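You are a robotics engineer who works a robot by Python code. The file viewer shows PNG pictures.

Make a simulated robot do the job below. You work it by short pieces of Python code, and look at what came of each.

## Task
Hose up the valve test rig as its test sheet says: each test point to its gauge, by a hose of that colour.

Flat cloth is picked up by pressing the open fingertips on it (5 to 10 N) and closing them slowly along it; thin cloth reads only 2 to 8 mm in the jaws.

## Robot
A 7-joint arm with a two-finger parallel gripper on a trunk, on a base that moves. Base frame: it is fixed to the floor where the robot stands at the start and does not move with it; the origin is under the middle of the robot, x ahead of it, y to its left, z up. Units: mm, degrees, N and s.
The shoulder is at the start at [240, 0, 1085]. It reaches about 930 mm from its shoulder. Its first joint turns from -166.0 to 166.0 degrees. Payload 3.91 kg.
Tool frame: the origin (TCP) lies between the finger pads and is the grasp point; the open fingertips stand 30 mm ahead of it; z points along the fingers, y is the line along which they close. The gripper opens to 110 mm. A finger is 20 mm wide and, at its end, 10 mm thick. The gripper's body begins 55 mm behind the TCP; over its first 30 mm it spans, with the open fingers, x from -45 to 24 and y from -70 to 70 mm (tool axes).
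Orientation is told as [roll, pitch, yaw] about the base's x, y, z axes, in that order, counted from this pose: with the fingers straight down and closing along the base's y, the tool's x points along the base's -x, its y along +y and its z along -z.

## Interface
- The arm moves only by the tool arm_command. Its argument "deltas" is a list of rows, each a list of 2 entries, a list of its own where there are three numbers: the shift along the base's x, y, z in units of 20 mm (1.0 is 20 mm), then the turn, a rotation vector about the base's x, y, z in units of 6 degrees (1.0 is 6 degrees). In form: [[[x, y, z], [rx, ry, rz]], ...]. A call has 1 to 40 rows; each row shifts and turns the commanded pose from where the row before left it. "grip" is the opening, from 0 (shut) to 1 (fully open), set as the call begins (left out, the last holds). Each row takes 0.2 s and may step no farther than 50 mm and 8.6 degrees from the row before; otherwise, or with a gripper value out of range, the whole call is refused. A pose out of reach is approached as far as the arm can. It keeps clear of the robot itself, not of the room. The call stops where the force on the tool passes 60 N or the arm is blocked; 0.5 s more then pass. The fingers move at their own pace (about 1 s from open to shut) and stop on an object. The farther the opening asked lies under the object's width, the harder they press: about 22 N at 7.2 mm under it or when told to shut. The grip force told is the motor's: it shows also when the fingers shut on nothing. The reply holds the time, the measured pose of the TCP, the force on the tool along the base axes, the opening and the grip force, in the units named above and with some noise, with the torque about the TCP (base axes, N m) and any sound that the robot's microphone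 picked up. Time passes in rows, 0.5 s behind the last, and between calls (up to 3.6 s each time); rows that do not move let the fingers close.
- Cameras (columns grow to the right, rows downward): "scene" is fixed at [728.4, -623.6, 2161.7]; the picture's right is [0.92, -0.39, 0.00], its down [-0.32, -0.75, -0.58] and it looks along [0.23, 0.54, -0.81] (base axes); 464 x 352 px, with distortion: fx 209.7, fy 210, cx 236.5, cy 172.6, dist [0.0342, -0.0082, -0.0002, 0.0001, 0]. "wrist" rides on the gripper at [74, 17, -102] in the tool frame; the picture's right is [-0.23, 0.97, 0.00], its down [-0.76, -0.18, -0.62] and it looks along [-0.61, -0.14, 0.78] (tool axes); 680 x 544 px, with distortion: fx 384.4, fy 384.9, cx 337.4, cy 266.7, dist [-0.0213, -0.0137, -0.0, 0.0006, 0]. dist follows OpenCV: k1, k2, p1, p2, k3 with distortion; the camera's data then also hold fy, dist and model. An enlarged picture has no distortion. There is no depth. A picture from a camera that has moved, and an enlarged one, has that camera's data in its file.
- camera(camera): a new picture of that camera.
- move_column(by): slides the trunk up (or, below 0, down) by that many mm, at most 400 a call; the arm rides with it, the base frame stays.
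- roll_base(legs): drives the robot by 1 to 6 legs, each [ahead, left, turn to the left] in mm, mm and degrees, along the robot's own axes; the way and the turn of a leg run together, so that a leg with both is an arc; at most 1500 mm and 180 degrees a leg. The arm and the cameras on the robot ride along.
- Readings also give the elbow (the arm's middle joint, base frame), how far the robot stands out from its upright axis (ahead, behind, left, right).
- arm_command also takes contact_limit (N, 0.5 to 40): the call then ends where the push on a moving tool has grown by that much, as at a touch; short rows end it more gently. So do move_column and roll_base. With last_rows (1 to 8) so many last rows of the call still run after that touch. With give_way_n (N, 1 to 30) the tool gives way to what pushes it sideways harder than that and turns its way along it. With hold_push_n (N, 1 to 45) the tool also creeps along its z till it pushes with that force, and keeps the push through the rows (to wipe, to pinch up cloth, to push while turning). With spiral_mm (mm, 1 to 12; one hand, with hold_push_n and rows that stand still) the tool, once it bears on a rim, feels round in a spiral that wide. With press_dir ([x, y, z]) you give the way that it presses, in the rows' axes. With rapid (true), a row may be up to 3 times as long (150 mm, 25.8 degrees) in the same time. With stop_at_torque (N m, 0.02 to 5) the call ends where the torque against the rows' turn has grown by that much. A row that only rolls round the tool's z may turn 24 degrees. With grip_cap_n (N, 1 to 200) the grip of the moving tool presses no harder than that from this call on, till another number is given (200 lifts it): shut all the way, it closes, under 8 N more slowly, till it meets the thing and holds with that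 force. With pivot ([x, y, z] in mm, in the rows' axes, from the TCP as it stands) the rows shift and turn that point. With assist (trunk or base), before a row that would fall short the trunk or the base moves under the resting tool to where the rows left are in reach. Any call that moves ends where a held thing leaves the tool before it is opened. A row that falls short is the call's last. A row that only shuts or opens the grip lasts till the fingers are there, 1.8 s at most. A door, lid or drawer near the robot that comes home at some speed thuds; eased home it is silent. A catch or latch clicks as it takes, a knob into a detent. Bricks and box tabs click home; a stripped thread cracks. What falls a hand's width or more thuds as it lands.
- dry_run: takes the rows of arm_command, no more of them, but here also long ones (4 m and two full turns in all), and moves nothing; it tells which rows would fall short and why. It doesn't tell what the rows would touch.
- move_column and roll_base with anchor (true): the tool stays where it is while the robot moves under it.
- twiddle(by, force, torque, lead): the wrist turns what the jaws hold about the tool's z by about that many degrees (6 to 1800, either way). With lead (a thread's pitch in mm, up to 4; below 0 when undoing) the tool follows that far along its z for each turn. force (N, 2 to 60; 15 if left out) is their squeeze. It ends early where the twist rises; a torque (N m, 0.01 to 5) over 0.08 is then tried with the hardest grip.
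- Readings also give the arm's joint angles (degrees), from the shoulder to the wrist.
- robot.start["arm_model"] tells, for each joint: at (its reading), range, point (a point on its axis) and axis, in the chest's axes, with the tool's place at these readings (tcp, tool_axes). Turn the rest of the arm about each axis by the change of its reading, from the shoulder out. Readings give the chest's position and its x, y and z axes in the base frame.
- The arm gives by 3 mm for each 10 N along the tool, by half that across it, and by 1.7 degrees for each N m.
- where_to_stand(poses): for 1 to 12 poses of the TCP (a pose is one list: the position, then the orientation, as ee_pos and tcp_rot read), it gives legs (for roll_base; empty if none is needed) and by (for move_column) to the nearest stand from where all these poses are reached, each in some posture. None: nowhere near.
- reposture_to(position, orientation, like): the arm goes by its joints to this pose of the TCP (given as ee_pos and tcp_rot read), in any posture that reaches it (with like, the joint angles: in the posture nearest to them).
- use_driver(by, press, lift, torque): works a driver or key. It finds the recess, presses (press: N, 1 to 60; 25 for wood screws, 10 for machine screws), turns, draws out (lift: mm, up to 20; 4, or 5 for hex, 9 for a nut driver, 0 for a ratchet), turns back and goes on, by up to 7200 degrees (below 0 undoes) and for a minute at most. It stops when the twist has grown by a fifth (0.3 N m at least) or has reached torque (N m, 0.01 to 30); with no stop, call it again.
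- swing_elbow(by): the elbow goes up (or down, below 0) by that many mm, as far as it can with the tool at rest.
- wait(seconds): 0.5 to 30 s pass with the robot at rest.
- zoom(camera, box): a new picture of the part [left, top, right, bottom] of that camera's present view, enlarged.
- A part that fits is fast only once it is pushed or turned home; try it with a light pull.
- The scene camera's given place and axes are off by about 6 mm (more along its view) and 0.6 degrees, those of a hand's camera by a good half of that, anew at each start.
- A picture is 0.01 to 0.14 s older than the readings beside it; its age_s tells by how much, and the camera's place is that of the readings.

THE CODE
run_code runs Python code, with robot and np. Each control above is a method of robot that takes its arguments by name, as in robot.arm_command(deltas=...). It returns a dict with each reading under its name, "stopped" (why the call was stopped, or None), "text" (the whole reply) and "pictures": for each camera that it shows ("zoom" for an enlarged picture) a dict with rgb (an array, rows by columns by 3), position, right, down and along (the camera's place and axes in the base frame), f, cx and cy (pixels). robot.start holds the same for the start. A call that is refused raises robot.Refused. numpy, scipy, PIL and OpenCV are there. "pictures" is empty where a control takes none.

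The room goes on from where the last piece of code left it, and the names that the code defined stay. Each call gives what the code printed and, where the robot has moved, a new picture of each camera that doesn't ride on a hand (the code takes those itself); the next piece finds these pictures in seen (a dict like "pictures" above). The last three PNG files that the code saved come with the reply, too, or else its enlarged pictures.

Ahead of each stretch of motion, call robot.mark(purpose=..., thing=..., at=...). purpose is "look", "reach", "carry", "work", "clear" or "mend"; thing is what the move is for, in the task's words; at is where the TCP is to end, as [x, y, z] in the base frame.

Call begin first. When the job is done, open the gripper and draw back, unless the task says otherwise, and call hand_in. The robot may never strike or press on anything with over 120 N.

Request:
begin()

```text
The code runs in /workdir/runs/start0.
time_s: 0.0
ee_pos: [543.8, -111.2, 1221.4]
tcp_rot: [0.0, 0.0, 0.0]
force: [-0.4, -1.0, 0.0]
moment: [0.0, -0.01, -0.02]
width: 110.0
grip_force: 0.1
joint angles: [-43.7, 114.0, 48.8, 110.0, 49.5, 115.2, 95.2]
elbow: [489.1, 200.9, 1253.1]
trunk travel left (down, up): [-600.0, 82.0]
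robot x, y, heading: [0.1, 3.1, -0.0]
stands out: [589.0, 340.0, 340.0, 340.0]
chest position: [139.7, 0.4, 1085.0]
chest axes: [[1.0, 0.0, 0.0], [0.0, 1.0, 0.0], [0.0, 0.0, 1.0]]
at 0 s; pictures: scene
```

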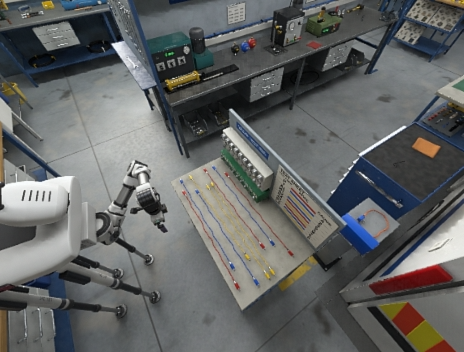

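```python
from PIL import Image
import json
print({k:(v if k not in('pictures',) else None) for k,v in robot.start.items()})
def save(p,name):
    Image.fromarray(p['rgb']).save(name)
z=robot.zoom(camera='scene',box=[160,100,360,320]); p=z['pictures']['zoom']; print({k:v for k,v in p.items() if k!='rgb'}, p['rgb'].shape); save(p,'a.png')
z=robot.zoom(camera='scene',box=[265,165,345,250]); p=z['pictures']['zoom']; save(p,'b.png')
w=robot.camera(camera='wrist'); p=w['pictures']['wrist']; print({k:v for k,v in p.items() if k!='rgb'}); save(p,'c.png')
```

```text
{'stopped': None, 'text': 'time_s: 0.0\nee_pos: [543.8, -111.2, 1221.4]\ntcp_rot: [0.0, 0.0, 0.0]\nforce: [-0.4, -1.0, 0.0]\nmoment: [0.0, -0.01, -0.02]\nwidth: 110.0\ngrip_force: 0.1\njoint angles: [-43.7, 114.0, 48.8, 110.0, 49.5, 115.2, 95.2]\nelbow: [489.1, 200.9, 1253.1]\ntrunk travel left (down, up): [-600.0, 82.0]\nrobot x, y, heading: [0.1, 3.1, -0.0]\nstands out: [589.0, 340.0, 340.0, 340.0]\nchest position: [139.7, 0.4, 1085.0]\nchest axes: [[1.0, 0.0, 0.0], [0.0, 1.0, 0.0], [0.0, 0.0, 1.0]]', 'time_s': 0.0, 'ee_pos': [543.8, -111.2, 1221.4], 'tcp_rot': [0.0, 0.0, 0.0], 'force': [-0.4, -1.0, 0.0], 'moment': [0.0, -0.01, -0.02], 'width': 110.0, 'grip_force': 0.1, 'joint angles': [-43.7, 114.0, 48.8, 110.0, 49.5, 115.2, 95.2], 'elbow': [489.1, 200.9, 1253.1], 'trunk travel left (down, up)': [-600.0, 82.0], 'robot x, y, heading': [0.1, 3.1, -0.0], 'stands out': [589.0, 340.0, 340.0, 340.0], 'chest position': [139.7, 0.4, 1085.0], 'chest axes': [[1.0, 0.0, 0.0], [0.0, 1.0, 0.0], [0.0, 0.0, 1.0]], 'pictures': None, 'arm_model': {'at': [-43.73, 113.98, 48.84, 110.05, 49.48, 115.16, 95.15], 'range': [[-164.0, 164.0], [-66.0, 124.0], [-147.0, 147.0], [2.0, 147.0], [-164.0, 164.0], [-115.0, 115.0], [-172.0, 172.0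]], 'point': [[100.0, 0.0, 100.0], [100.0, 0.0, 0.0], [171.3, 68.2, 43.9], [349.2, 201.6, 167.6], [384.4, 109.9, 237.3], [404.2, -110.7, 341.5], [404.2, -110.7, 271.5]], 'axis': [[0.0, 0.0, -1.0], [0.6913, -0.7226, 0.0], [0.6602, 0.6316, 0.4065], [0.6761, -0.2641, -0.6879], [0.0809, -0.9013, 0.4256], [0.996, 0.0895, 0.0], [0.0001, -0.0004, -1.0]], 'slides': [False, False, False, False, False, False, False], 'tcp': [404.2, -110.8, 136.5], 'tool_axes': [[-1.0, 0.0004, -0.0001], [0.0004, 1.0, -0.0004], [0.0001, -0.0004, -1.0]]}}
{'position': array([ 728.4, -623.6, 2161.7]), 'right': array([ 0.9217, -0.3878,  0.    ]), 'down': array([-0.3158, -0.7506, -0.5805]), 'along': array([ 0.2251,  0.5351, -0.8143]), 'f': 342.2, 'cx': 194.4, 'cy': 117.6, 'age_s': 0.092} (354, 464, 3)
{'position': array([ 470.6,  -95.8, 1323.6]), 'right': array([2.268e-01, 9.740e-01, 1.000e-04]), 'down': array([ 0.7621, -0.1775,  0.6227]), 'along': array([ 0.6065, -0.1412, -0.7825]), 'f': 384.4, 'cx': 337.4, 'cy': 266.7, 'fy': 384.9, 'dist': array([-0.0213, -0.0137, -0.    ,  0.0006,  0.    ]), 'model': 'radial', 'age_s': 0.075}
at 0 s; pictures: a.png, b.png, c.png
```

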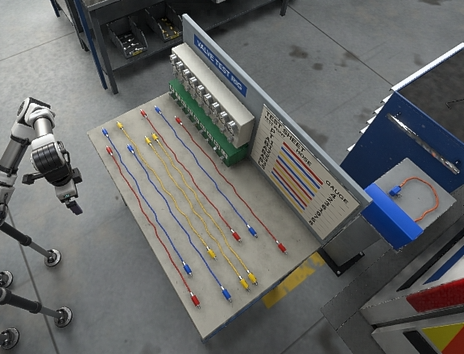

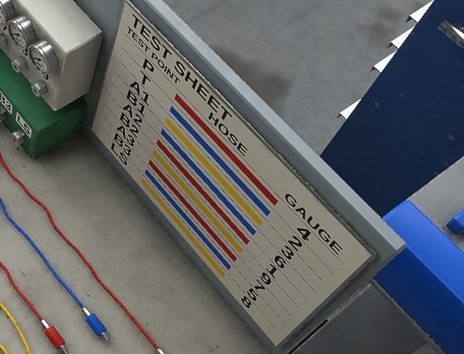

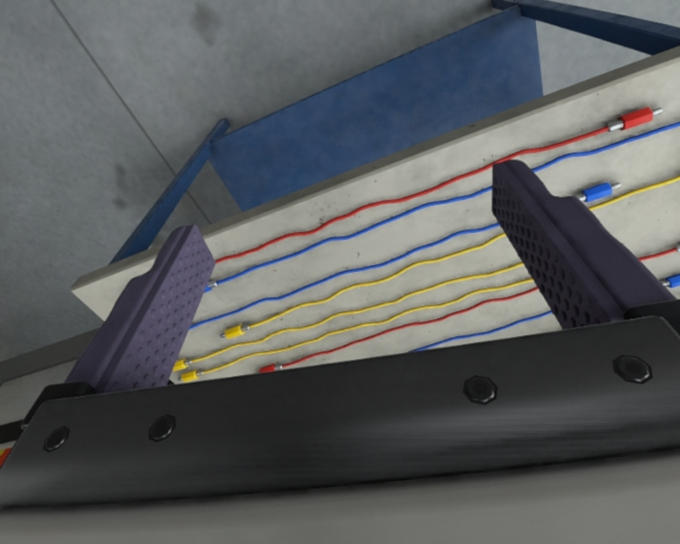

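```python
import cv2
def zs(box,name,cam='scene',scale=2):
    z=robot.zoom(camera=cam,box=box); p=z['pictures']['zoom']
    im=Image.fromarray(p['rgb']); 
    if scale!=1: im=im.resize((im.width*scale,im.height*scale),Image.LANCZOS)
    im.save(name); return p
pa=zs([272,170,336,246],'a.png')
pb=zs([215,125,285,205],'b.png')
pc=zs([168,160,245,225],'c.png')
print([(p['rgb'].shape,p['f']) for p in (pa,pb,pc)])
```

```text
[((354, 464, 3), 984.2), ((354, 464, 3), 931.5), ((354, 464, 3), 1147.2)]
at 0 s; pictures: a.png, b.png, c.png
```

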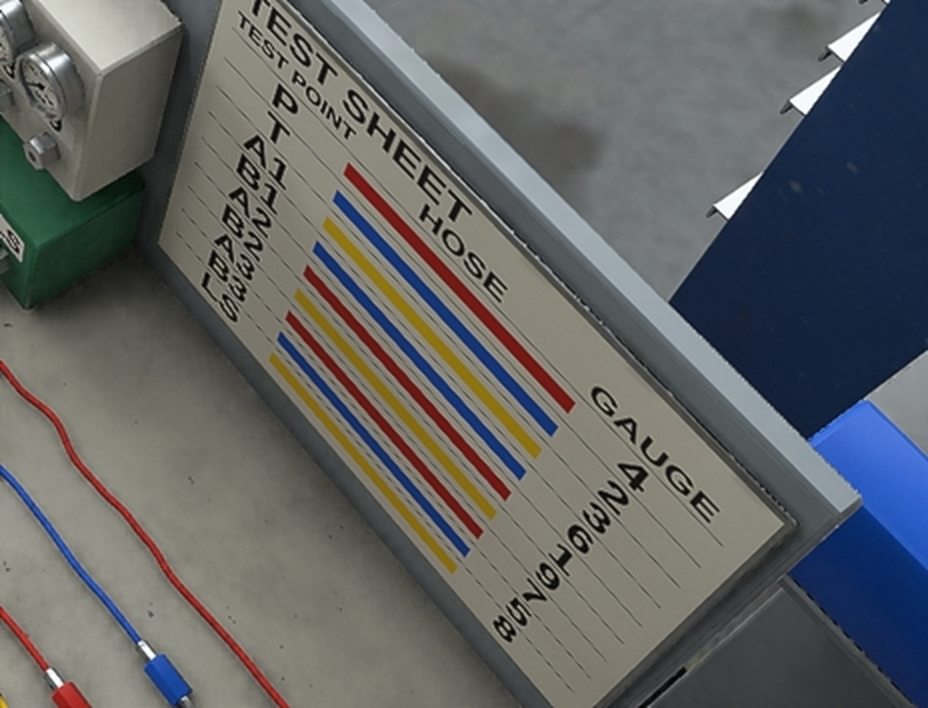

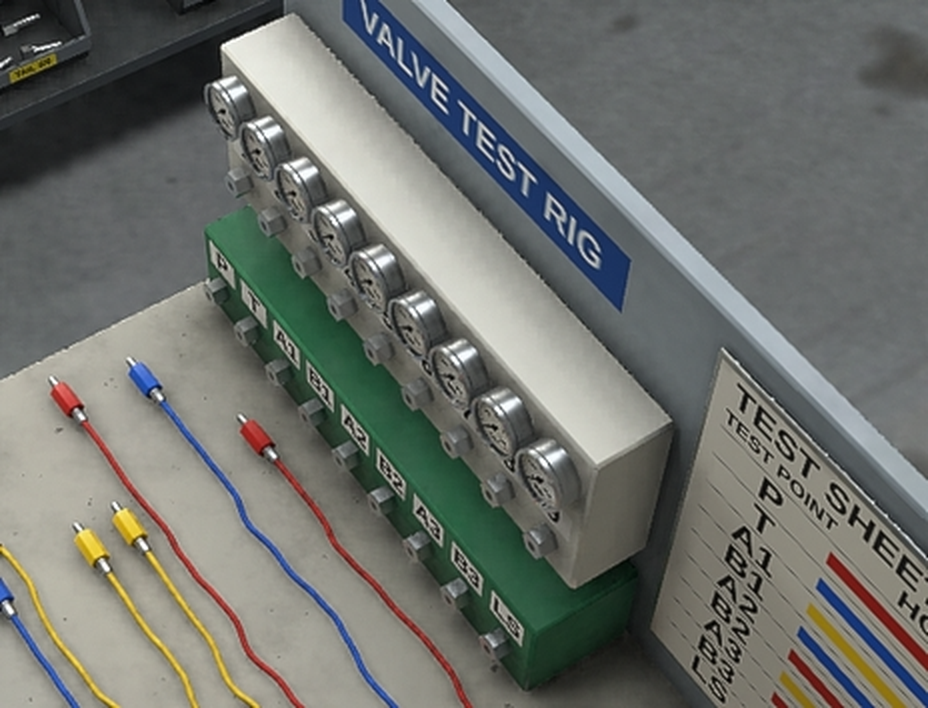

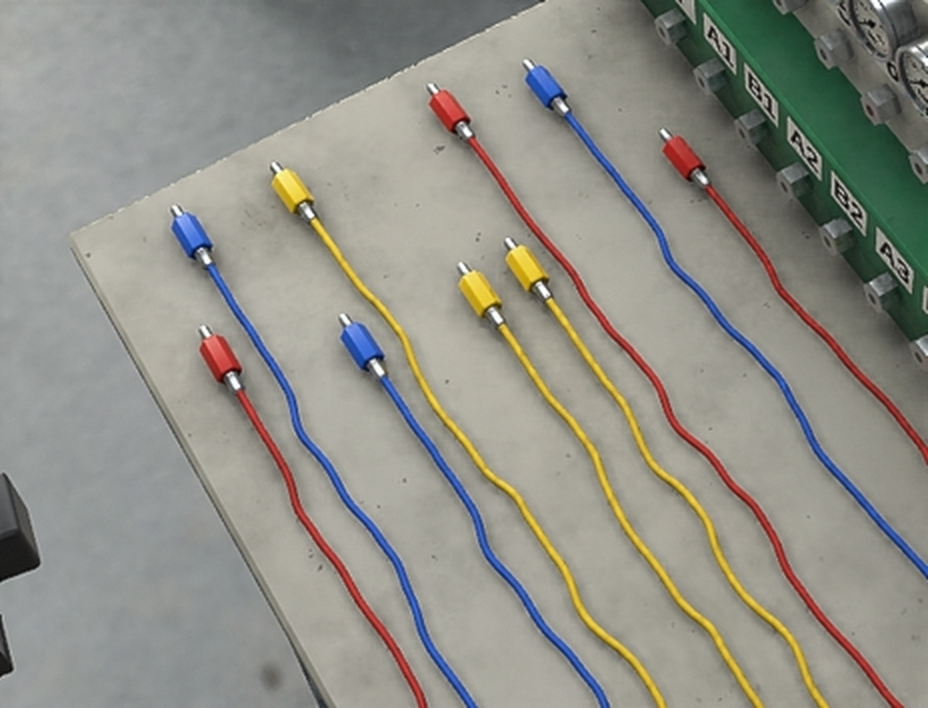

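```python
def ray(p,u,v):
    if 'dist' in p and p.get('dist') is not None:
        K=np.array([[p['f'],0,p['cx']],[0,p.get('fy',p['f']),p['cy']],[0,0,1]])
        x,y=cv2.undistortPoints(np.array([[[u,v]]],float),K,np.array(p['dist'],float))[0,0]
    else:
        x=(u-p['cx'])/p['f']; y=(v-p['cy'])/p.get('fy',p['f'])
    d=np.array(p['along'])+x*np.array(p['right'])+y*np.array(p['down'])
    return np.array(p['position'],float), d/np.linalg.norm(d)
def proj(p,X):
    X=np.atleast_2d(np.array(X,float))-p['position']
    c=np.stack([X@p['right'],X@p['down'],X@p['along']],1)
    x=c[:,0]/c[:,2]; y=c[:,1]/c[:,2]
    if 'dist' in p and p.get('dist') is not None:
        k1,k2,p1,p2,k3=p['dist']; r2=x*x+y*y; s=1+k1*r2+k2*r2*r2+k3*r2**3
        x,y=x*s+2*p1*x*y+p2*(r2+2*x*x), y*s+p1*(r2+2*y*y)+2*p2*x*y
    return np.stack([p['cx']+p['f']*x,p['cy']+p.get('fy',p['f'])*y],1)
def onz(p,u,v,z):
    o,d=ray(p,u,v); return o+d*(z-o[2])/d[2]
def onplane(p,u,v,P0,n):
    o,d=ray(p,u,v); return o+d*np.dot(np.array(P0)-o,n)/np.dot(d,n)
def tri(rs):
    A=np.zeros((3,3)); b=np.zeros(3)
    for o,d in rs:
        M=np.eye(3)-np.outer(d,d); A+=M; b+=M@o
    X=np.linalg.solve(A,b)
    return X,[float(np.linalg.norm(np.cross(X-o,d))) for o,d in rs]
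pd=zs([215,235,295,300],'a.png')
pe=zs([570,80,680,220],'b.png',cam='wrist',scale=1)
pf=zs([160,270,300,390],'c.png',cam='wrist',scale=1)
print([(p['rgb'].shape,p['f']) for p in (pd,pe,pf)])
```

```text
[((354, 464, 3), 1164.6), ((545, 680, 3), 1424.6), ((545, 680, 3), 1732.9)]
at 0 s; pictures: a.png, b.png, c.png
```

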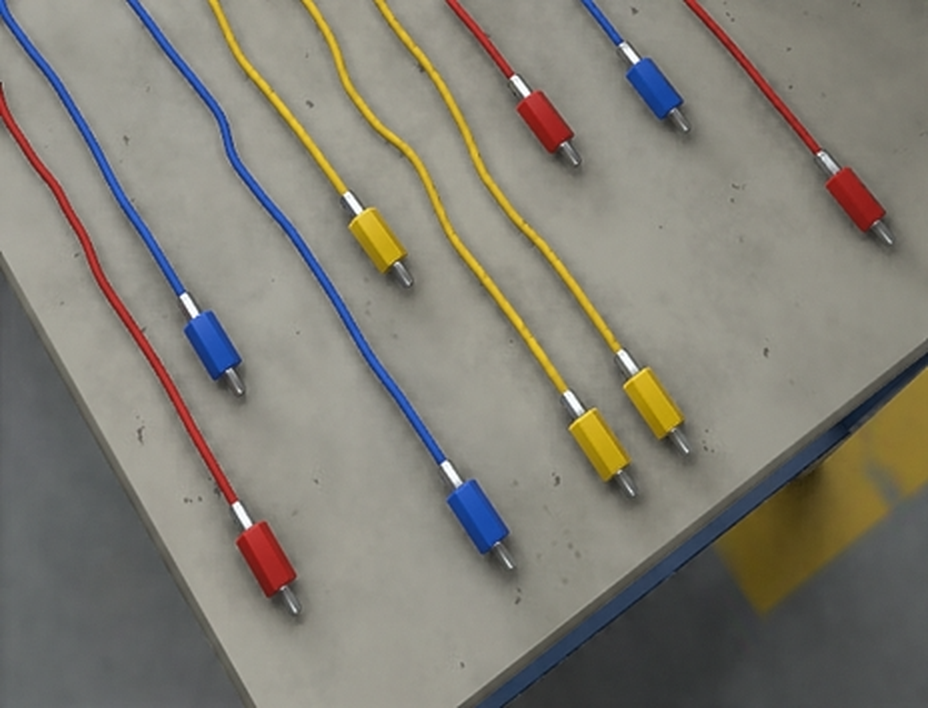

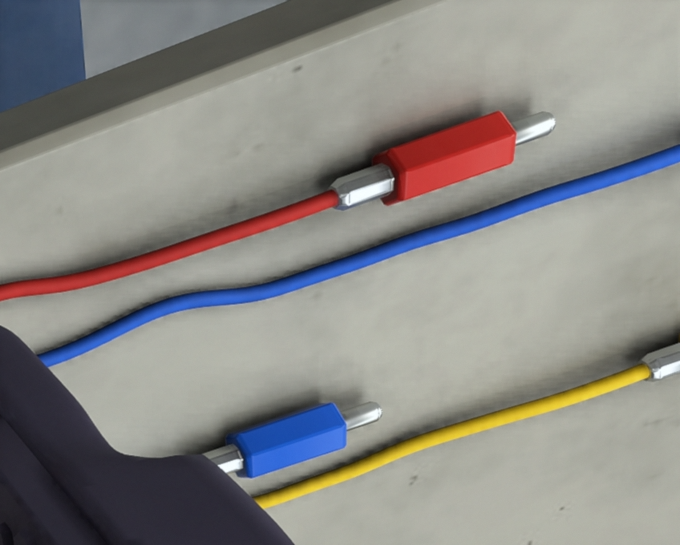

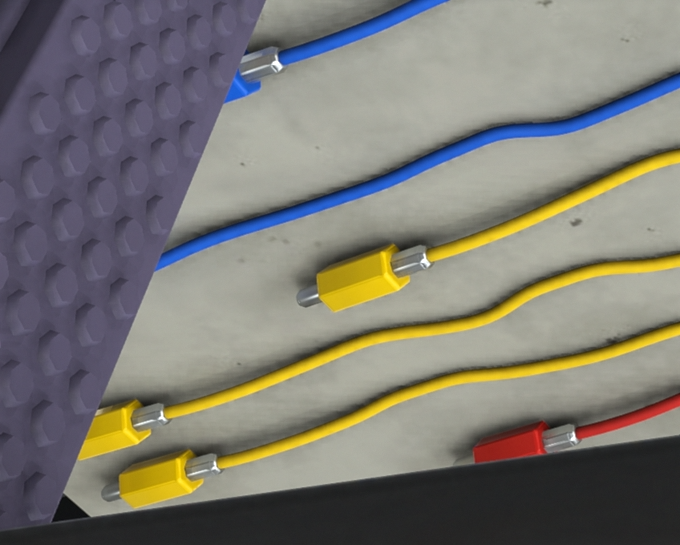

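```python
np.set_printoptions(precision=1,suppress=True,linewidth=160)
def h(u,v): return ((u+0.5)/2-0.5,(v+0.5)/2-0.5)
for nm,(p1,a),(p2,b) in [('red tip',(pc,(204,326)),(pe,(554,121))),('red c',(pc,(220,356)),(pe,(450,157))),('red f',(pc,(240,390)),(pe,(335,195))),
  ('blue tip',(pc,(343,314)),(pe,(382,410))),('blue c',(pc,(362,343)),(pe,(290,439))),
  ('y tip',(pd,(409,286)),(pf,(297,298))),('y c',(pd,(378,240)),(pf,(360,278))),('y f',(pd,(347,195)),(pf,(428,256))),('y6 c',(pd,(653,402)),(pf,(158,478)))]:
    print(nm,*tri([ray(p1,*h(*a)),ray(p2,*b)]))
pg=zs([245,165,280,205],'a.png')
ph=zs([218,138,253,178],'b.png')
pi=zs([290,195,330,245],'c.png')
```

```text
red tip [673.6 228.8 884.9] [3.075100478664006, 3.0751004786641243]
red c [677.7 202.3 884.9] [2.512354311257415, 2.512354311257496]
red f [683.2 173.7 882.5] [1.6818693066186052, 1.6818693066186368]
blue tip [759.1 198.8 889.3] [2.1450365623729546, 2.145036562373121]
blue c [764.4 172.6 888.4] [1.2648445328186557, 1.264844532818698]
y tip [ 905.6 -392.8  897.1] [6.037331787215279, 6.0373317872150345]
y c [ 900.5 -366.1  897.1] [5.858720133279903, 5.858720133280165]
y f [ 895.6 -338.6  896. ] [5.223223200251198, 5.223223200251159]
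y6 c [ 993.5 -490.8  899.1] [7.21701475673663, 7.217014756736406]
at 0 s; pictures: a.png, b.png, c.png
```

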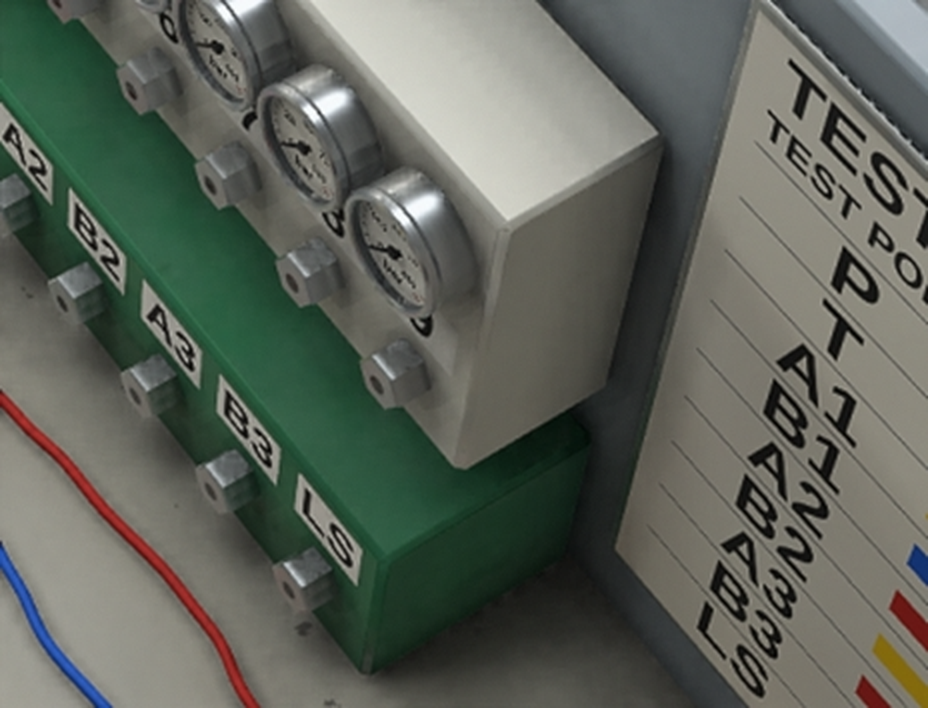

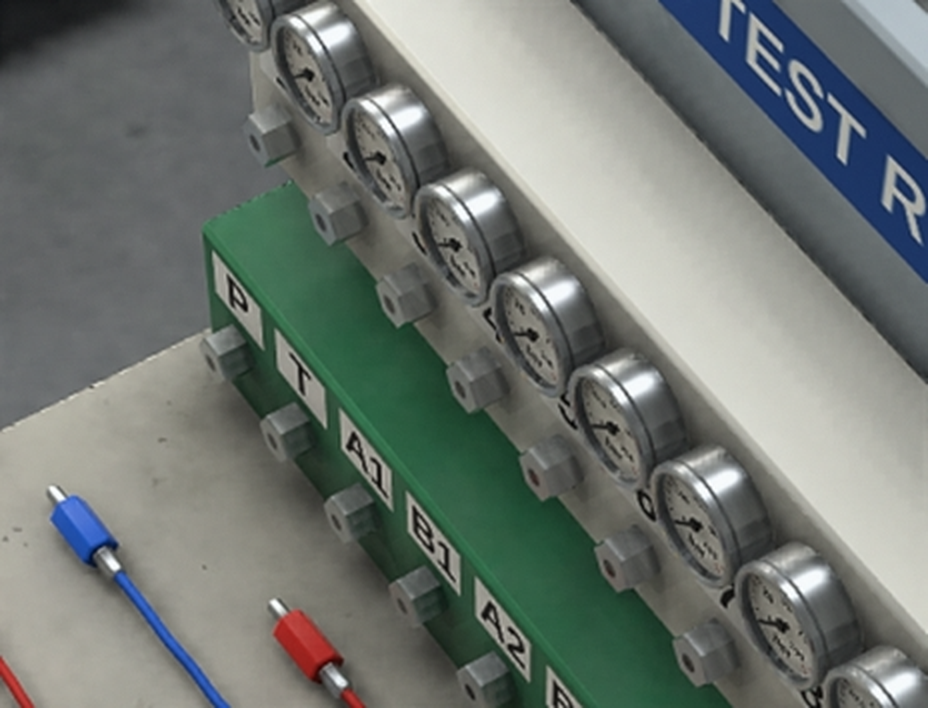

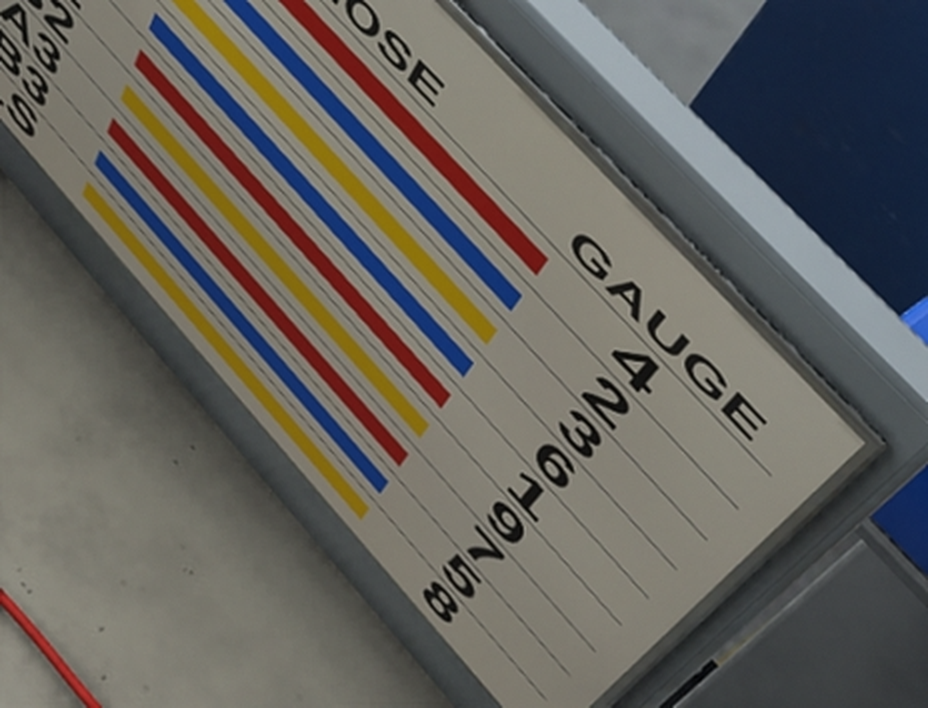

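```python
Z=890
L={'h1r':((204,326),(240,390)),'h2b':((176,206),(211,267)),'h3b':((343,314),(382,377)),'h4y':((275,163),(312,220)),'h5y':((461,263),(500,325)),'h6y':((508,239),(547,301)),'h7r':((431,84),(469,138)),'h8b':((527,61),(566,113)),'h9r':((663,129),(706,186))}
R={'h1r':((298,614),(236,503)),'h2b':((242,394),(186,294)),'h3b':((513,569),(445,463)),'h4y':((409,286),(347,195)),'h5y':((632,496),(567,393)),'h6y':((688,453),(620,352)),'h7r':((578,165),(513,76)),'h8b':((688,131),(622,44)),'h9r':((890,243),(820,152))}
for k in L:
    a,b=[onz(pc,*h(*q),Z) for q in L[k]]; c,d=[onz(pd,*h(*q),Z) for q in R[k]]
    print(k,a[:2],b[:2],round(np.linalg.norm(a-b),1),round(np.degrees(np.arctan2(*(a-b)[1::-1])),1),'|',c[:2],d[:2],round(np.linalg.norm(c-d),1),round(np.degrees(np.arctan2(*(c-d)[1::-1])),1),'len',round(np.linalg.norm(a-c)))
print('table corner',onz(pc,*h(71,235),880),'edge',onz(pc,*h(543,3),880),onz(pc,*h(330,705),880),onz(pd,*h(0,255),880),onz(pd,*h(255,705),880),onz(pd,*h(470,705),880),onz(pd,*h(925,340),880))
print('green bottom front right',onz(pg,*h(367,675),880),'back',onz(pg,*h(565,560),880))
```

```text
h1r [674.3 221.7] [683.4 167. ] 55.5 99.5 | [ 799.2 -501.5] [ 790.1 -445.7] 56.5 -80.7 len 734
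h2b [680.3 319.9] [689.7 263.8] 56.8 99.5 | [ 811.8 -401.2] [ 803.4 -346.1] 55.8 -81.4 len 733
h3b [759.2 195.8] [768.8 141.3] 55.3 100.0 | [ 902.8 -524.3] [ 892.5 -469.4] 55.9 -79.4 len 734
h4y [750.5 328.3] [760.8 273.9] 55.3 100.7 | [ 911.1 -387.2] [ 900.1 -333.2] 55.0 -78.5 len 733
h5y [841.5 203.4] [850.  148.6] 55.4 98.8 | [ 971.  -518.4] [ 962.9 -464.3] 54.7 -81.5 len 733
h6y [875.9 209.2] [883.8 154. ] 55.8 98.1 | [1005.7 -512.2] [ 996.6 -457.6] 55.3 -80.5 len 733
h7r [867.9 351.2] [877.8 297.2] 54.9 100.4 | [1019.6 -366.8] [1008.7 -311.1] 56.7 -79.0 len 734
h8b [935.7 344.4] [945.7 291.5] 53.9 100.7 | [1082.1 -373.8] [1071.5 -318.6] 56.2 -79.2 len 733
h9r [1002.2  253.1] [1011.9  197.9] 56.0 100.0 | [1151.4 -465.2] [1141.6 -410.8] 55.3 -79.9 len 734
table corner [609.8 331.6 880. ] edge [964.9 397.1 880. ] [677.2 -51.3 880. ] [ 721.3 -288.2  880. ] [ 766.  -527.4  880. ] [ 859.9 -566.9  880. ] [1145.9 -512.   880. ]
green bottom front right [1112.4  -69.6  880. ] back [1205.8  -54.6  880. ]
at 0 s; pictures: none, as the robot has not moved
```

```python
th=np.radians(10.6); N=np.array([np.cos(th),np.sin(th),0]); Lf=np.array([-np.sin(th),np.cos(th),0]); U=np.array([0,0,1.])
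def rig(X): X=np.array(X); return np.array([X@N,X@Lf,X@U])
def onn(p,u,v,n): return rig(onplane(p,u,v,N*n,N))
print('green fr bottom',rig(onz(pg,*h(367,675),880)),'back',rig(onz(pg,*h(565,560),880)))
print('green fr top',onn(pg,*h(380,560),1081),'fl top',onn(ph,*h(204,232),1081))
c=onn(pg,*h(660,135),1176); print('white back top',c,'front top',rig(onz(pg,*h(508,225),c[2])))
nf=rig(onz(pg,*h(508,225),c[2]))[0]; print('front bottom',onn(pg,*h(460,468),nf))
for q in [(287,590),(211,490),(135,394),(62,302)]: print('tp',onn(pg,*h(*q),1081-14))
for q in [(211,358),(272,440),(336,520),(401,604)]: print('tp',onn(ph,*h(*q),1081-14))
for q in [(376,384),(291,283),(209,186),(131,92)]: print('g',onn(pg,*h(*q),nf-14))
for q in [(254,141),(321,221),(389,301),(459,386),(532,476),(608,567)]: print('g',onn(ph,*h(*q),nf-14))
for q in [(390,252),(303,146),(217,46)]: print('dial',onn(pg,*h(*q),nf-22))
for k in L:
    a,b=[rig(onz(pc,*h(*q),Z)) for q in L[k]]; c,d=[rig(onz(pd,*h(*q),Z)) for q in R[k]]
    print(k,a,c)
print(rig([609.8,331.6,880]),rig([766,-527.4,880]),rig([1145.9,-512,880]))
# rectify sheet
ls=np.arange(-290,-720,-0.5); zz=np.arange(1230,880,-0.5)
LL,ZZ=np.meshgrid(ls,zz); P=1173*N[None]+LL.reshape(-1,1)*Lf[None]+ZZ.reshape(-1,1)*U[None]
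uv=proj(pa,P).reshape(len(zz),len(ls),2).astype(np.float32)
Image.fromarray(cv2.remap(pa['rgb'],uv[...,0],uv[...,1],cv2.INTER_CUBIC)).save('a.png')
pj=zs([0,100,230,352],'b.png')
```

```text
green fr bottom [1080.6 -273.1  880. ] back [1175.1 -275.5  880. ]
green fr top [1081.  -269.3  964.3] fl top [1081.   194.8  967.5]
white back top [1176.  -269.9 1159.1] front top [1111.9 -270.7 1159.1]
front bottom [1111.9 -270.5 1003.3]
tp [1067.  -236.9  905.9]
tp [1067.  -186.5  909. ]
tp [1067.  -134.7  909.4]
tp [1067.   -83.2  909.6]
tp [1067.   171.6  916.3]
tp [1067.   121.7  912.1]
tp [1067.    70.3  912.3]
tp [1067.    19.9  910.6]
g [1097.9 -235.8 1026.1]
g [1097.9 -184.1 1026.1]
g [1097.9 -132.4 1025.9]
g [1097.9  -81.4 1026.7]
g [1097.9  175.6 1031.4]
g [1097.9  123.8 1031.1]
g [1097.9   72.8 1031.5]
g [1097.9   22.2 1030.3]
g [1097.9  -29.  1028.2]
g [1097.9  -80.5 1027.7]
dial [1089.9 -241.  1124.4]
dial [1089.9 -191.3 1127.2]
dial [1089.9 -140.7 1127.5]
h1r [703.5  93.9 890. ] [ 693.3 -640.   890. ]
h2b [727.6 189.3 890. ] [ 724.1 -543.7  890. ]
h3b [782.3  52.8 890. ] [ 790.9 -681.5  890. ]
h4y [798.1 184.6 890. ] [ 824.3 -548.1  890. ]
h5y [864.5  45.1 890. ] [ 859.  -688.2  890. ]
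h6y [899.4  44.5 890. ] [ 894.3 -688.4  890. ]
h7r [917.7 185.6 890. ] [ 934.7 -548.1  890. ]
h8b [983.1 166.4 890. ] [ 994.9 -566.5  890. ]
h9r [1031.6   64.4  890. ] [1046.1 -669.1  890. ]
[660.4 213.8 880. ] [ 655.9 -659.3  880. ] [1032.2 -714.1  880. ]
at 0 s; pictures: a.png, b.png
```

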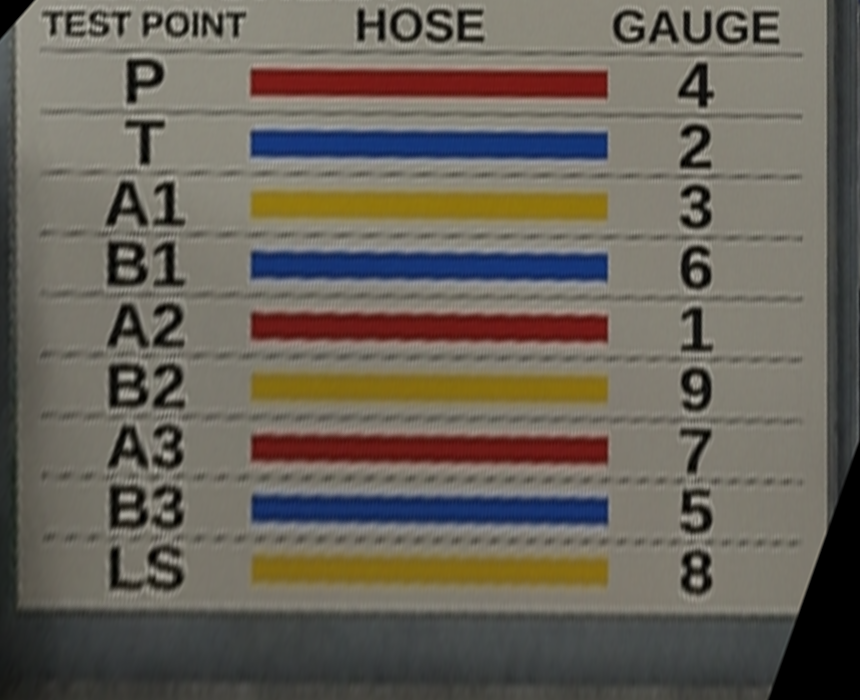

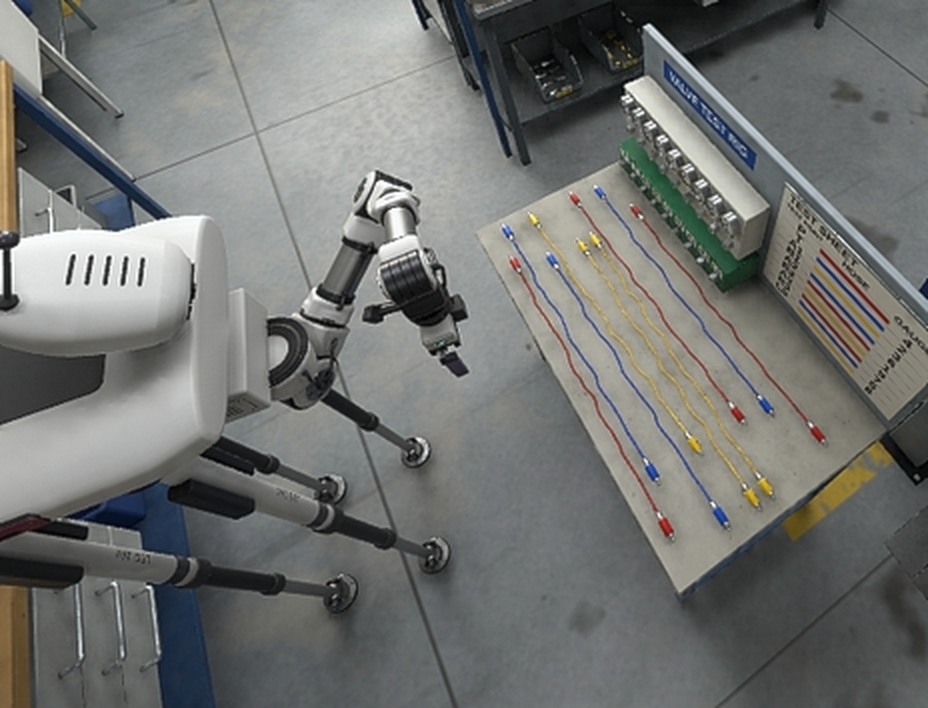

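```python
pk=zs([115,155,185,238],'a.png')
pl=zs([440,130,680,350],'b.png',cam='wrist',scale=1)
pm=zs([40,200,260,410],'c.png',cam='wrist',scale=1)
T=np.array([543.8,-111.2,1221.4])
for d in [(0,0,0),(0,55,-30),(0,-55,-30),(-74,17,102),(0,0,205),(45,-70,55),(-24,-70,55)]:
    print(d,proj(pk,T+np.array(d))*2)
```

```text
(0, 0, 0) [[534.7 546.6]]
(0, 55, -30) [[532.3 485.5]]
(0, -55, -30) [[570.1 655.2]]
(-74, 17, 102) [[319.7 489.7]]
(0, 0, 205) [[401.  368.2]]
(45, -70, 55) [[616.4 590. ]]
(-24, -70, 55) [[480.6 640.6]]
at 0 s; pictures: a.png, b.png, c.png
```

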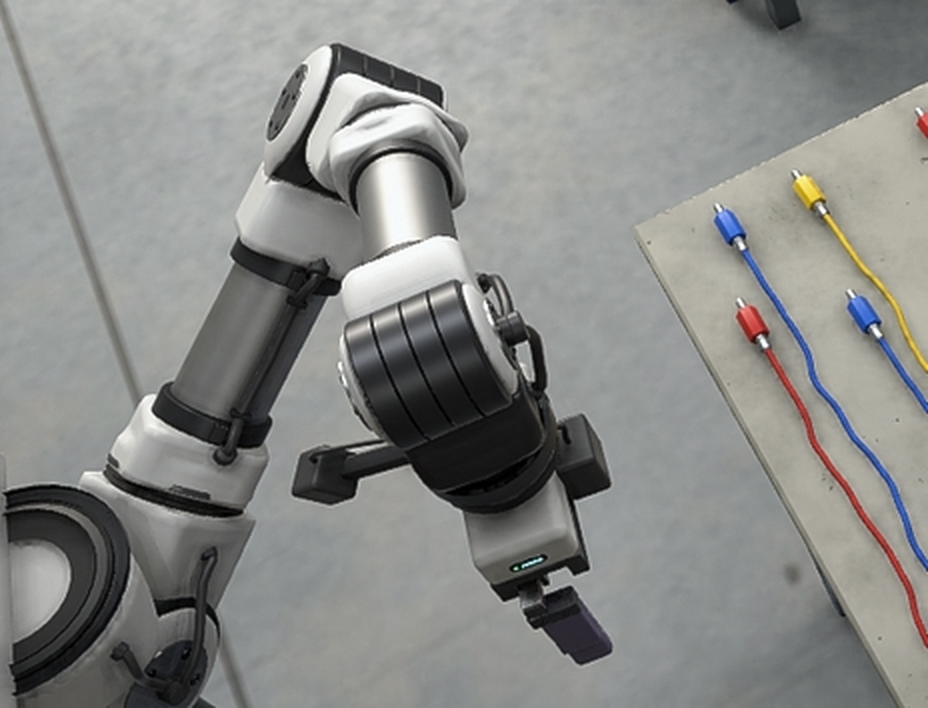

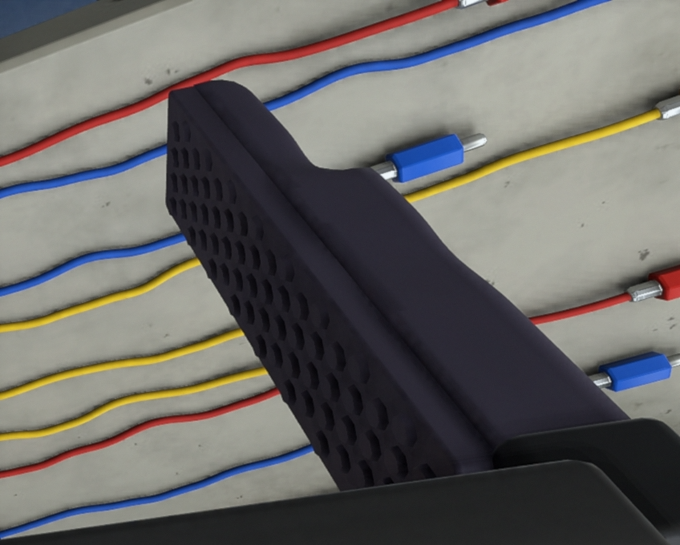

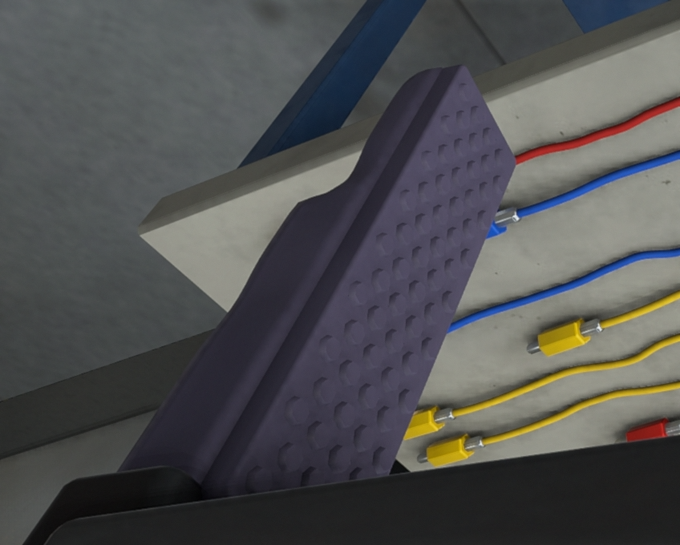

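```python
from scipy.spatial.transform import Rotation as Ro
R0=np.diag([-1.,1,-1])
def Rtool(rpy): return Ro.from_euler('xyz',rpy,degrees=True).as_matrix()@R0
def rpy_of(Rm): return Ro.from_matrix(Rm@R0.T).as_euler('xyz',degrees=True)
r=robot.camera(camera='wrist'); print(r['text'])
for p,q,y in [(pl,(168,91),55),(pl,(166,208),55),(pm,(464,65),-55),(pm,(516,162),-55)]:
    X=onplane(p,*q,T+np.array([0,y,0]),np.array([0,1,0])); print(R0.T@(X-T))
for q in [(610,485),(585,415),(600,440),(575,498)]:
    for y in (-15,0,15): print(q,R0.T@(onplane(pk,*h(*q),T+np.array([0,y,0]),np.array([0,1,0]))-T))
for q in [(292,492),(300,455),(352,495),(330,503)]:
    print(q,R0.T@(onplane(pk,*h(*q),T+np.array([0,17,0]),np.array([0,1,0]))-T))
am=robot.start['arm_model']
AX=[np.array(a)/np.linalg.norm(a) for a in am['axis']]; PT=[np.array(a,float) for a in am['point']]; Q0=np.array(am['at']); RG=np.array(am['range'])
def fk(q):
    Rm=np.eye(3); t=np.zeros(3); pts=[]; axs=[]
    for i in range(7):
        pts.append(Rm@PT[i]+t); axs.append(Rm@AX[i])
        Ri=Ro.from_rotvec(AX[i]*np.radians(q[i]-Q0[i])).as_matrix()
        t=t+Rm@(PT[i]-Ri@PT[i]); Rm=Rm@Ri
    return Rm@np.array(am['tcp'])+t, Rm@np.array(am['tool_axes']).T, pts, axs
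print(fk(np.zeros(7))[0],fk(np.zeros(7))[1],np.array(fk(np.zeros(7))[2]),np.array(fk(np.zeros(7))[3]))
```

```text
taken
[ 8.3 55.  22.7]
[-11.2  55.   22.5]
[  9.3 -55.   21.9]
[ -9.4 -55.   21.7]
(610, 485) [-55.5 -15.  -63.7]
(610, 485) [-51.6  -0.  -37.2]
(610, 485) [-47.7  15.  -10.8]
(585, 415) [ -63.  -15. -138.]
(585, 415) [ -59.4   -0.  -113.8]
(585, 415) [-55.7  15.  -89.7]
(600, 440) [ -63.   -15.  -110.6]
(600, 440) [-59.3  -0.  -85.5]
(600, 440) [-55.7  15.  -60.5]
(575, 498) [-36.9 -15.  -63.2]
(575, 498) [-32.5  -0.  -36.8]
(575, 498) [-28.   15.  -10.3]
(292, 492) [  84.8   17.  -109.1]
(300, 455) [  69.4   17.  -138.4]
(352, 495) [ 63.7  17.  -87.7]
(330, 503) [ 74.7  17.  -87.4]
[ 100.1   -0.1 -924.9] [[-1.  0.  0.]
 [ 0.  1. -0.]
 [-0. -0. -1.]] [[ 100.     0.   100. ]
 [ 100.     0.     0. ]
 [ 100.    -0.  -108. ]
 [ 135.4    0.  -360. ]
 [ 100.1   -0.1 -475.1]
 [ 100.1   -0.1 -719.9]
 [ 100.1   -0.1 -789.9]] [[ 0.  0. -1.]
 [ 0. -1.  0.]
 [ 0. -0. -1.]
 [ 0. -1.  0.]
 [ 0. -0. -1.]
 [ 0. -1.  0.]
 [ 0. -0. -1.]]
at 0 s; pictures: none, as the robot has not moved
```

```python
from scipy.optimize import least_squares
def unrig(v): return v[0]*N+v[1]*Lf+v[2]*U
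def Rg(psi,al=45): return Rtool([0,-al,psi])
def ik(P,Rm,chest,head,q0,w=0.02):
    Rc=Ro.from_euler('z',head,degrees=True).as_matrix()
    Pl=Rc.T@(P-chest); Rl=Rc.T@Rm
    def f(q):
        t,Rq,_,_=fk(q)
        return np.r_[t-Pl,200*Ro.from_matrix(Rq@Rl.T).as_rotvec(),w*(q-q0)]
    s=least_squares(f,np.clip(q0,RG[:,0]+4,RG[:,1]-4),bounds=(RG[:,0]+3,RG[:,1]-3),max_nfev=60)
    return s.x,np.linalg.norm(s.fun[:6]),rig(Rc@fk(s.x)[2][3]+chest)
def test(bn,bl,zc,seq):
    chest=unrig([bn+140,bl,zc]); q=Q0.copy()
    for nm,G,psi in seq:
        Rm=Rg(psi); P=unrig(G)-22*Rm[:,2]
        q,e,el=ik(P,Rm,chest,10.6,q); print(nm.ljust(6),np.round(q),round(e,1),el.round())
seq=[('h9L',(1031,37,890),100.6),('A3',(1053,-135,910),10.6),('h6L',(899,17,890),100.6),('LS',(1053,-237,910),10.6),('h2L',(727,161,890),100.6),('T',(1053,120,910),10.6),('h1L',(703,66,890),100.6),('P',(1053,171,910),10.6),
('h1R',(750,-380,890),-79),('G4',(1084,21,1028),10.6),('h2R',(750,-400,890),-79),('G1',(1084,174,1028),10.6),('h6R',(894,-660,890),-79),('G8',(1084,-184,1028),10.6),('h9R',(1046,-641,890),-79),('G7',(1084,-133,1028),10.6)]
for bn,bl in [(150,-150),(190,-170),(150,-60)]:
    print(bn,bl); test(bn,bl,1150,seq)
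```

```text
150 -150
h9L    [-33.  92. 110.  64. 118.  97.  57.] 0.0 [ 712.   15. 1148.]
A3     [-49. 101. 111. 102. 131.  46. 102.] 0.0 [ 650.   95. 1207.]
h6L    [-45. 103. 117. 100. 108.  98.  35.] 0.0 [ 664.   77. 1214.]
LS     [-33. 108. 119. 100. 130.  48.  87.] 0.0 [ 698.   14. 1243.]
h2L    [-70. 121. 129. 127. 115.  78.  30.] 0.0 [ 526.  141. 1316.]
T      [-66. 104. 118.  86.  98.  22. 148.] 0.1 [ 565.  159. 1218.]
h1L    [-61. 120. 127. 136. 109.  87.  16.] 0.0 [ 570.  120. 1310.]
P      [-71.  93. 106.  79.  94.  31. 167.] 0.1 [ 542.  178. 1158.]
h1R    [-35. 121. 129. 128. 154.  -8. 117.] 0.1 [ 667.   12. 1316.]
G4     [-57. 118. 115.  89.  89.  28. 139.] 0.0 [ 592.  107. 1305.]
h2R    [-32. 121. 130. 127. 147.  -7. 122.] 0.1 [ 677.   -5. 1316.]
G1     [-67.  97.  94.  74.  90.  43. 169.] 7.4 [ 559.  167. 1194.]
h6R    [  2. 102. 122.  86.  90.  13. 169.] 43.7 [ 745. -190. 1210.]
G8     [-38. 121. 116.  96. 107.  40. 106.] 0.0 [ 658.   22. 1322.]
h9R    [ 18.  91. 144.  27. 161. -48.  87.] 30.7 [ 727. -280. 1129.]
G7     [-44. 121. 115.  96. 105.  36. 111.] 0.0 [ 640.   47. 1322.]
190 -170
h9L    [-41.  93. 109.  76. 119.  99.  53.] 0.0 [ 725.   38. 1156.]
A3     [-55. 103. 112. 110. 135.  46.  98.] 0.0 [ 661.   99. 1220.]
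h6L    [-51. 105. 117. 108. 109.  97.  33.] 0.0 [ 678.   82. 1227.]
LS     [-38. 110. 119. 109. 134.  49.  82.] 0.0 [ 719.   18. 1260.]
h2L    [-78. 121. 129. 132. 120.  78.  31.] 0.0 [ 524.  137. 1317.]
T      [-71. 108. 121.  92.  98.  17. 146.] 0.1 [ 575.  149. 1241.]
h1L    [-69. 120. 127. 142. 115.  88.  16.] 0.0 [ 573.  122. 1309.]
P      [-77.  93. 105.  85.  95.  31. 168.] 0.1 [ 541.  174. 1157.]
h1R    [-41. 121. 128. 136. 147.  -4. 128.] 0.2 [ 690.   18. 1317.]
G4     [-64. 121. 115.  97.  91.  25. 137.] 0.0 [ 597.  100. 1323.]
h2R    [-37. 121. 128. 135. 124.  -3. 149.] 0.1 [ 702.    1. 1317.]
G1     [-74.  98.  94.  80.  90.  43. 169.] 7.9 [ 560.  164. 1197.]
h6R    [ -2. 104. 121.  93.  90.  13. 169.] 29.8 [ 784. -189. 1220.]
G8     [-47. 121. 110. 105. 112.  42. 103.] 0.0 [ 671.   36. 1325.]
h9R    [  2. 103. 130.  76.  90.   5. 169.] 80.6 [ 785. -210. 1210.]
G7     [-52. 121. 111. 105. 110.  38. 108.] 0.0 [ 649.   59. 1325.]
150 -60
h9L    [-24.  91. 109.  63. 115. 102.  52.] 0.0 [ 732.   57. 1145.]
A3     [-38. 100. 111. 101. 132.  53.  95.] 0.0 [ 691.  134. 1203.]
h6L    [-35. 101. 115.  98. 104. 103.  28.] 0.0 [ 701.  116. 1205.]
LS     [-22. 106. 118.  95. 128.  53.  84.] 0.0 [ 727.   40. 1234.]
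h2L    [-58. 121. 129. 132. 108.  84.  19.] 0.0 [ 582.  198. 1317.]
T      [-47. 121. 142.  95. 137.  10.  81.] 0.0 [ 626.  161. 1312.]
h1L    [-44. 121. 128. 137.  98.  87.   5.] 0.0 [ 640.  142. 1317.]
P      [-50. 120. 144.  90. 128.   4.  94.] 0.1 [ 617.  175. 1305.]
h1R    [-22. 119. 128. 123. 148.  -2. 114.] 0.0 [ 703.   34. 1304.]
G4     [-50. 121. 116.  94. 100.  31. 120.] 0.0 [ 618.  162. 1322.]
h2R    [-18. 119. 128. 121. 121.  -1. 139.] 0.0 [ 709.   16. 1304.]
G1     [-61. 115. 115.  84.  79.  28. 155.] 0.0 [ 579.  215. 1290.]
h6R    [ 13.  97. 118.  72.  90.  18. 169.] 50.4 [ 734. -170. 1176.]
G8     [-27. 121. 118.  92. 107.  45.  99.] 0.0 [ 687.   55. 1321.]
h9R    [ 27.  87. 144.  16. 161. -43.  82.] 54.7 [ 698. -243. 1100.]
G7     [-34. 121. 116.  95. 107.  42. 103.] 0.0 [ 671.   89. 1322.]
at 0 s; pictures: none, as the robot has not moved
```

```python
def state(r): return np.array(r['ee_pos'],float), Rtool(r['tcp_rot'])
P0,Rm0=state(robot.start)
def virt(bn,bl,hd,dz):
    Rc=Ro.from_euler('z',hd,degrees=True).as_matrix(); B=unrig([bn,bl,dz])
    return lambda P,Rm:(Rc.T@(P-B),Rc.T@Rm)
def longrows(P,Rm,poses):
    rows=[]
    for Pn,Rn in poses:
        rows.append([((Pn-P)/20).tolist(),(Ro.from_matrix(Rn@Rm.T).as_rotvec(degrees=True)/6).tolist()]); P,Rm=Pn,Rn
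    return rows
def pose(G,psi,al=45):
    Rm=Rg(psi,al); return unrig(G)-22*Rm[:,2],Rm
def dry(stand,seq):
    v=virt(*stand); ps=[v(*pose(G,psi)) for G,psi in seq]
    r=robot.dry_run(deltas=longrows(P0,Rm0,ps)); print(stand,r['text'])
dry((150,-60,10.6,70),[((1031,37,890),100.6),((1053,-135,910),10.6),((703,66,890),100.6),((1053,171,910),10.6)])
for st in [(190,-170,10.6,70),(220,-250,10.6,70),(220,-250,10.6,0),(220,-200,-15,70),(220,-330,35,70)]:
    dry(st,[((1084,21,1028),10.6),((750,-400,890),-79),((1084,174,1028),10.6),((894,-660,890),-79),((1084,-184,1028),10.6),((1046,-641,890),-79)])
```

```text
(150, -60, 10.6, 70) every row is in reach
(190, -170, 10.6, 70) would fall short: row 2, 3, 4, 5, 6 (row 2: joint 7 at its end (1 is at the shoulder); short by 240.0 mm and 41.0 degrees; another posture of the arm reaches the last pose; with assist the robot looks for a place from which the rows are in reach)
(220, -250, 10.6, 70) would fall short: row 2, 3, 4, 5, 6 (row 2: joint 7 at its end (1 is at the shoulder); short by 404.0 mm and 68.0 degrees; another posture of the arm reaches the last pose; with assist the robot looks for a place from which the rows are in reach)
(220, -250, 10.6, 0) would fall short: row 2, 3, 4, 5, 6 (row 2: joint 7 at its end (1 is at the shoulder); short by 413.0 mm and 69.0 degrees; another posture of the arm reaches the last pose; with assist the robot looks for a place from which the rows are in reach)
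(220, -200, -15, 70) would fall short: row 2, 3, 4, 5, 6 (row 2: joint 7 at its end (1 is at the shoulder); short by 497.0 mm and 84.0 degrees; another posture of the arm reaches the last pose; with assist the robot looks for a place from which the rows are in reach)
(220, -330, 35, 70) would fall short: row 2, 3, 4, 5, 6 (row 2: joint 7 at its end (1 is at the shoulder); short by 376.0 mm and 64.0 degrees; another posture of the arm reaches the last pose; with assist the robot looks for a place from which the rows are in reach)
at 0 s; pictures: scene
```

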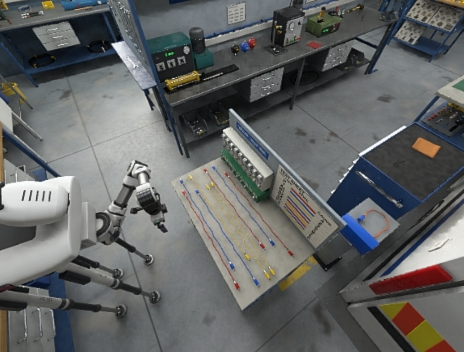

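```python
import time
LOG=[]
def brief(r):
    P,Rm=state(r)
    print('t',r['time_s'],'G',rig(P+22*Rm[:,2]),'rpy',r['tcp_rot'],'F',rig(r['force']),'w',r['width'],r['grip_force'],'J',np.round(r['joint angles']),'el',rig(r['elbow']).round(),'stop',r['stopped'])
    extra=[l for l in r['text'].split('\n') if not l.split(':')[0] in('time_s','ee_pos','tcp_rot','force','moment','width','grip_force','joint angles','elbow','trunk travel left (down, up)','robot x, y, heading','stands out','chest position','chest axes')]
    if extra: print('   ',extra)
robot.mark(purpose='reach',thing='left plug of the red hose nearest the rig',at=unrig((1031,21,905)).tolist())
r=robot.move_column(by=70); brief(r)
r=robot.roll_base(legs=[[155,-35,0]]); brief(r); print(r['text'])
cur=r
w=robot.camera(camera='wrist'); W1=w['pictures']['wrist']; save(W1,'a.png'); print(w.keys())
print({k:v for k,v in W1.items() if k!='rgb'})
```

```text
t 1.4 G [ 514.9 -209.5 1269.7] rpy [-0.1, 0.0, 0.0] F [-0.1 -0.1  0.4] w 110.0 0.2 J [-44. 114.  49. 110.  50. 115.  95.] el [ 517.  109. 1320.] stop None
t 3.2 G [ 658.1 -272.2 1269. ] rpy [0.0, 0.0, -0.1] F [-0.9 -0.4 -0.1] w 110.0 0.1 J [-44. 114.  49. 110.  50. 115.  95.] el [ 661.   48. 1324.] stop None
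time_s: 3.2
ee_pos: [696.9, -146.5, 1291.0]
tcp_rot: [0.0, 0.0, -0.1]
force: [-0.8, -0.6, -0.1]
moment: [-0.01, -0.01, -0.03]
width: 110.0
grip_force: 0.1
joint angles: [-43.7, 114.0, 48.8, 110.0, 49.5, 115.2, 95.2]
elbow: [641.4, 168.7, 1324.3]
trunk travel left (down, up): [-670.0, 13.0]
robot x, y, heading: [151.7, -33.5, 0.1]
stands out: [590.0, 340.0, 340.0, 340.0]
chest position: [292.8, -34.6, 1154.3]
chest axes: [[1.0, -0.0019, -0.0004], [0.0019, 1.0, 0.0], [0.0004, 0.0, 1.0]]
dict_keys(['stopped', 'text', 'taken', 'pictures'])
{'position': array([ 623.8, -129.4, 1393.6]), 'right': array([ 0.2,  1. , -0. ]), 'down': array([ 0.8, -0.2,  0.6]), 'along': array([ 0.6, -0.1, -0.8]), 'f': 384.4, 'cx': 337.4, 'cy': 266.7, 'fy': 384.9, 'dist': array([-0., -0., -0.,  0.,  0.]), 'model': 'radial', 'age_s': 0.098}
at 3 s; pictures: scene, a.png
```

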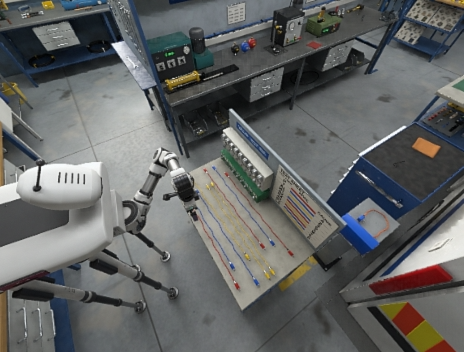

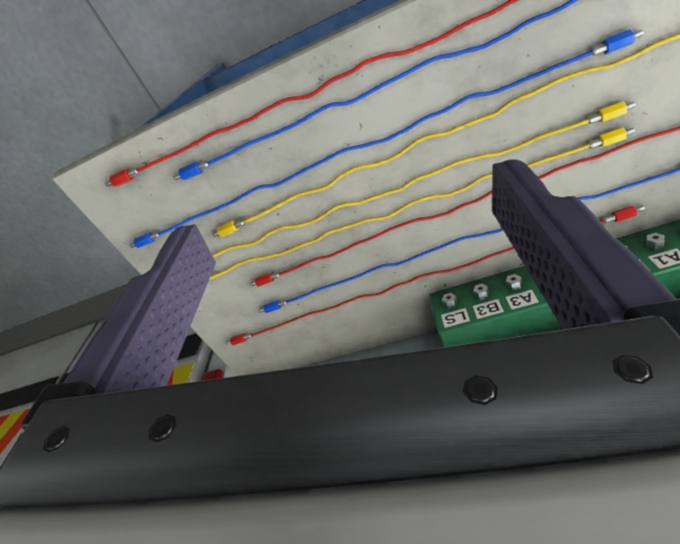

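```python
Pc,Rc_=state(cur)
for q in [(665,318),(675,330),(45,400),(340,353),(680,450),(340,494),(0,510)]:
    X=onplane(W1,*q,Pc+24*Rc_[:,0],Rc_[:,0]); print(q,Rc_.T@(X-Pc))
z1=zs([425,255,538,345],'a.png',cam='wrist',scale=1)
z2=zs([567,185,680,275],'b.png',cam='wrist',scale=1)
z3=zs([567,25,680,155],'c.png',cam='wrist',scale=1)
z4=zs([100,150,290,360],'d.png',cam='wrist',scale=1)
```

```text
(665, 318) [ 24.   53.8 -65. ]
(675, 330) [ 24.   53.8 -67.3]
(45, 400) [ 24.  -50.9 -63.2]
(340, 353) [ 24.    5.9 -62.1]
(680, 450) [ 24.   44.6 -83.2]
(340, 494) [ 24.    5.8 -83.6]
(0, 510) [ 24.  -46.4 -82.7]
at 3 s; pictures: b.png, c.png, d.png
```

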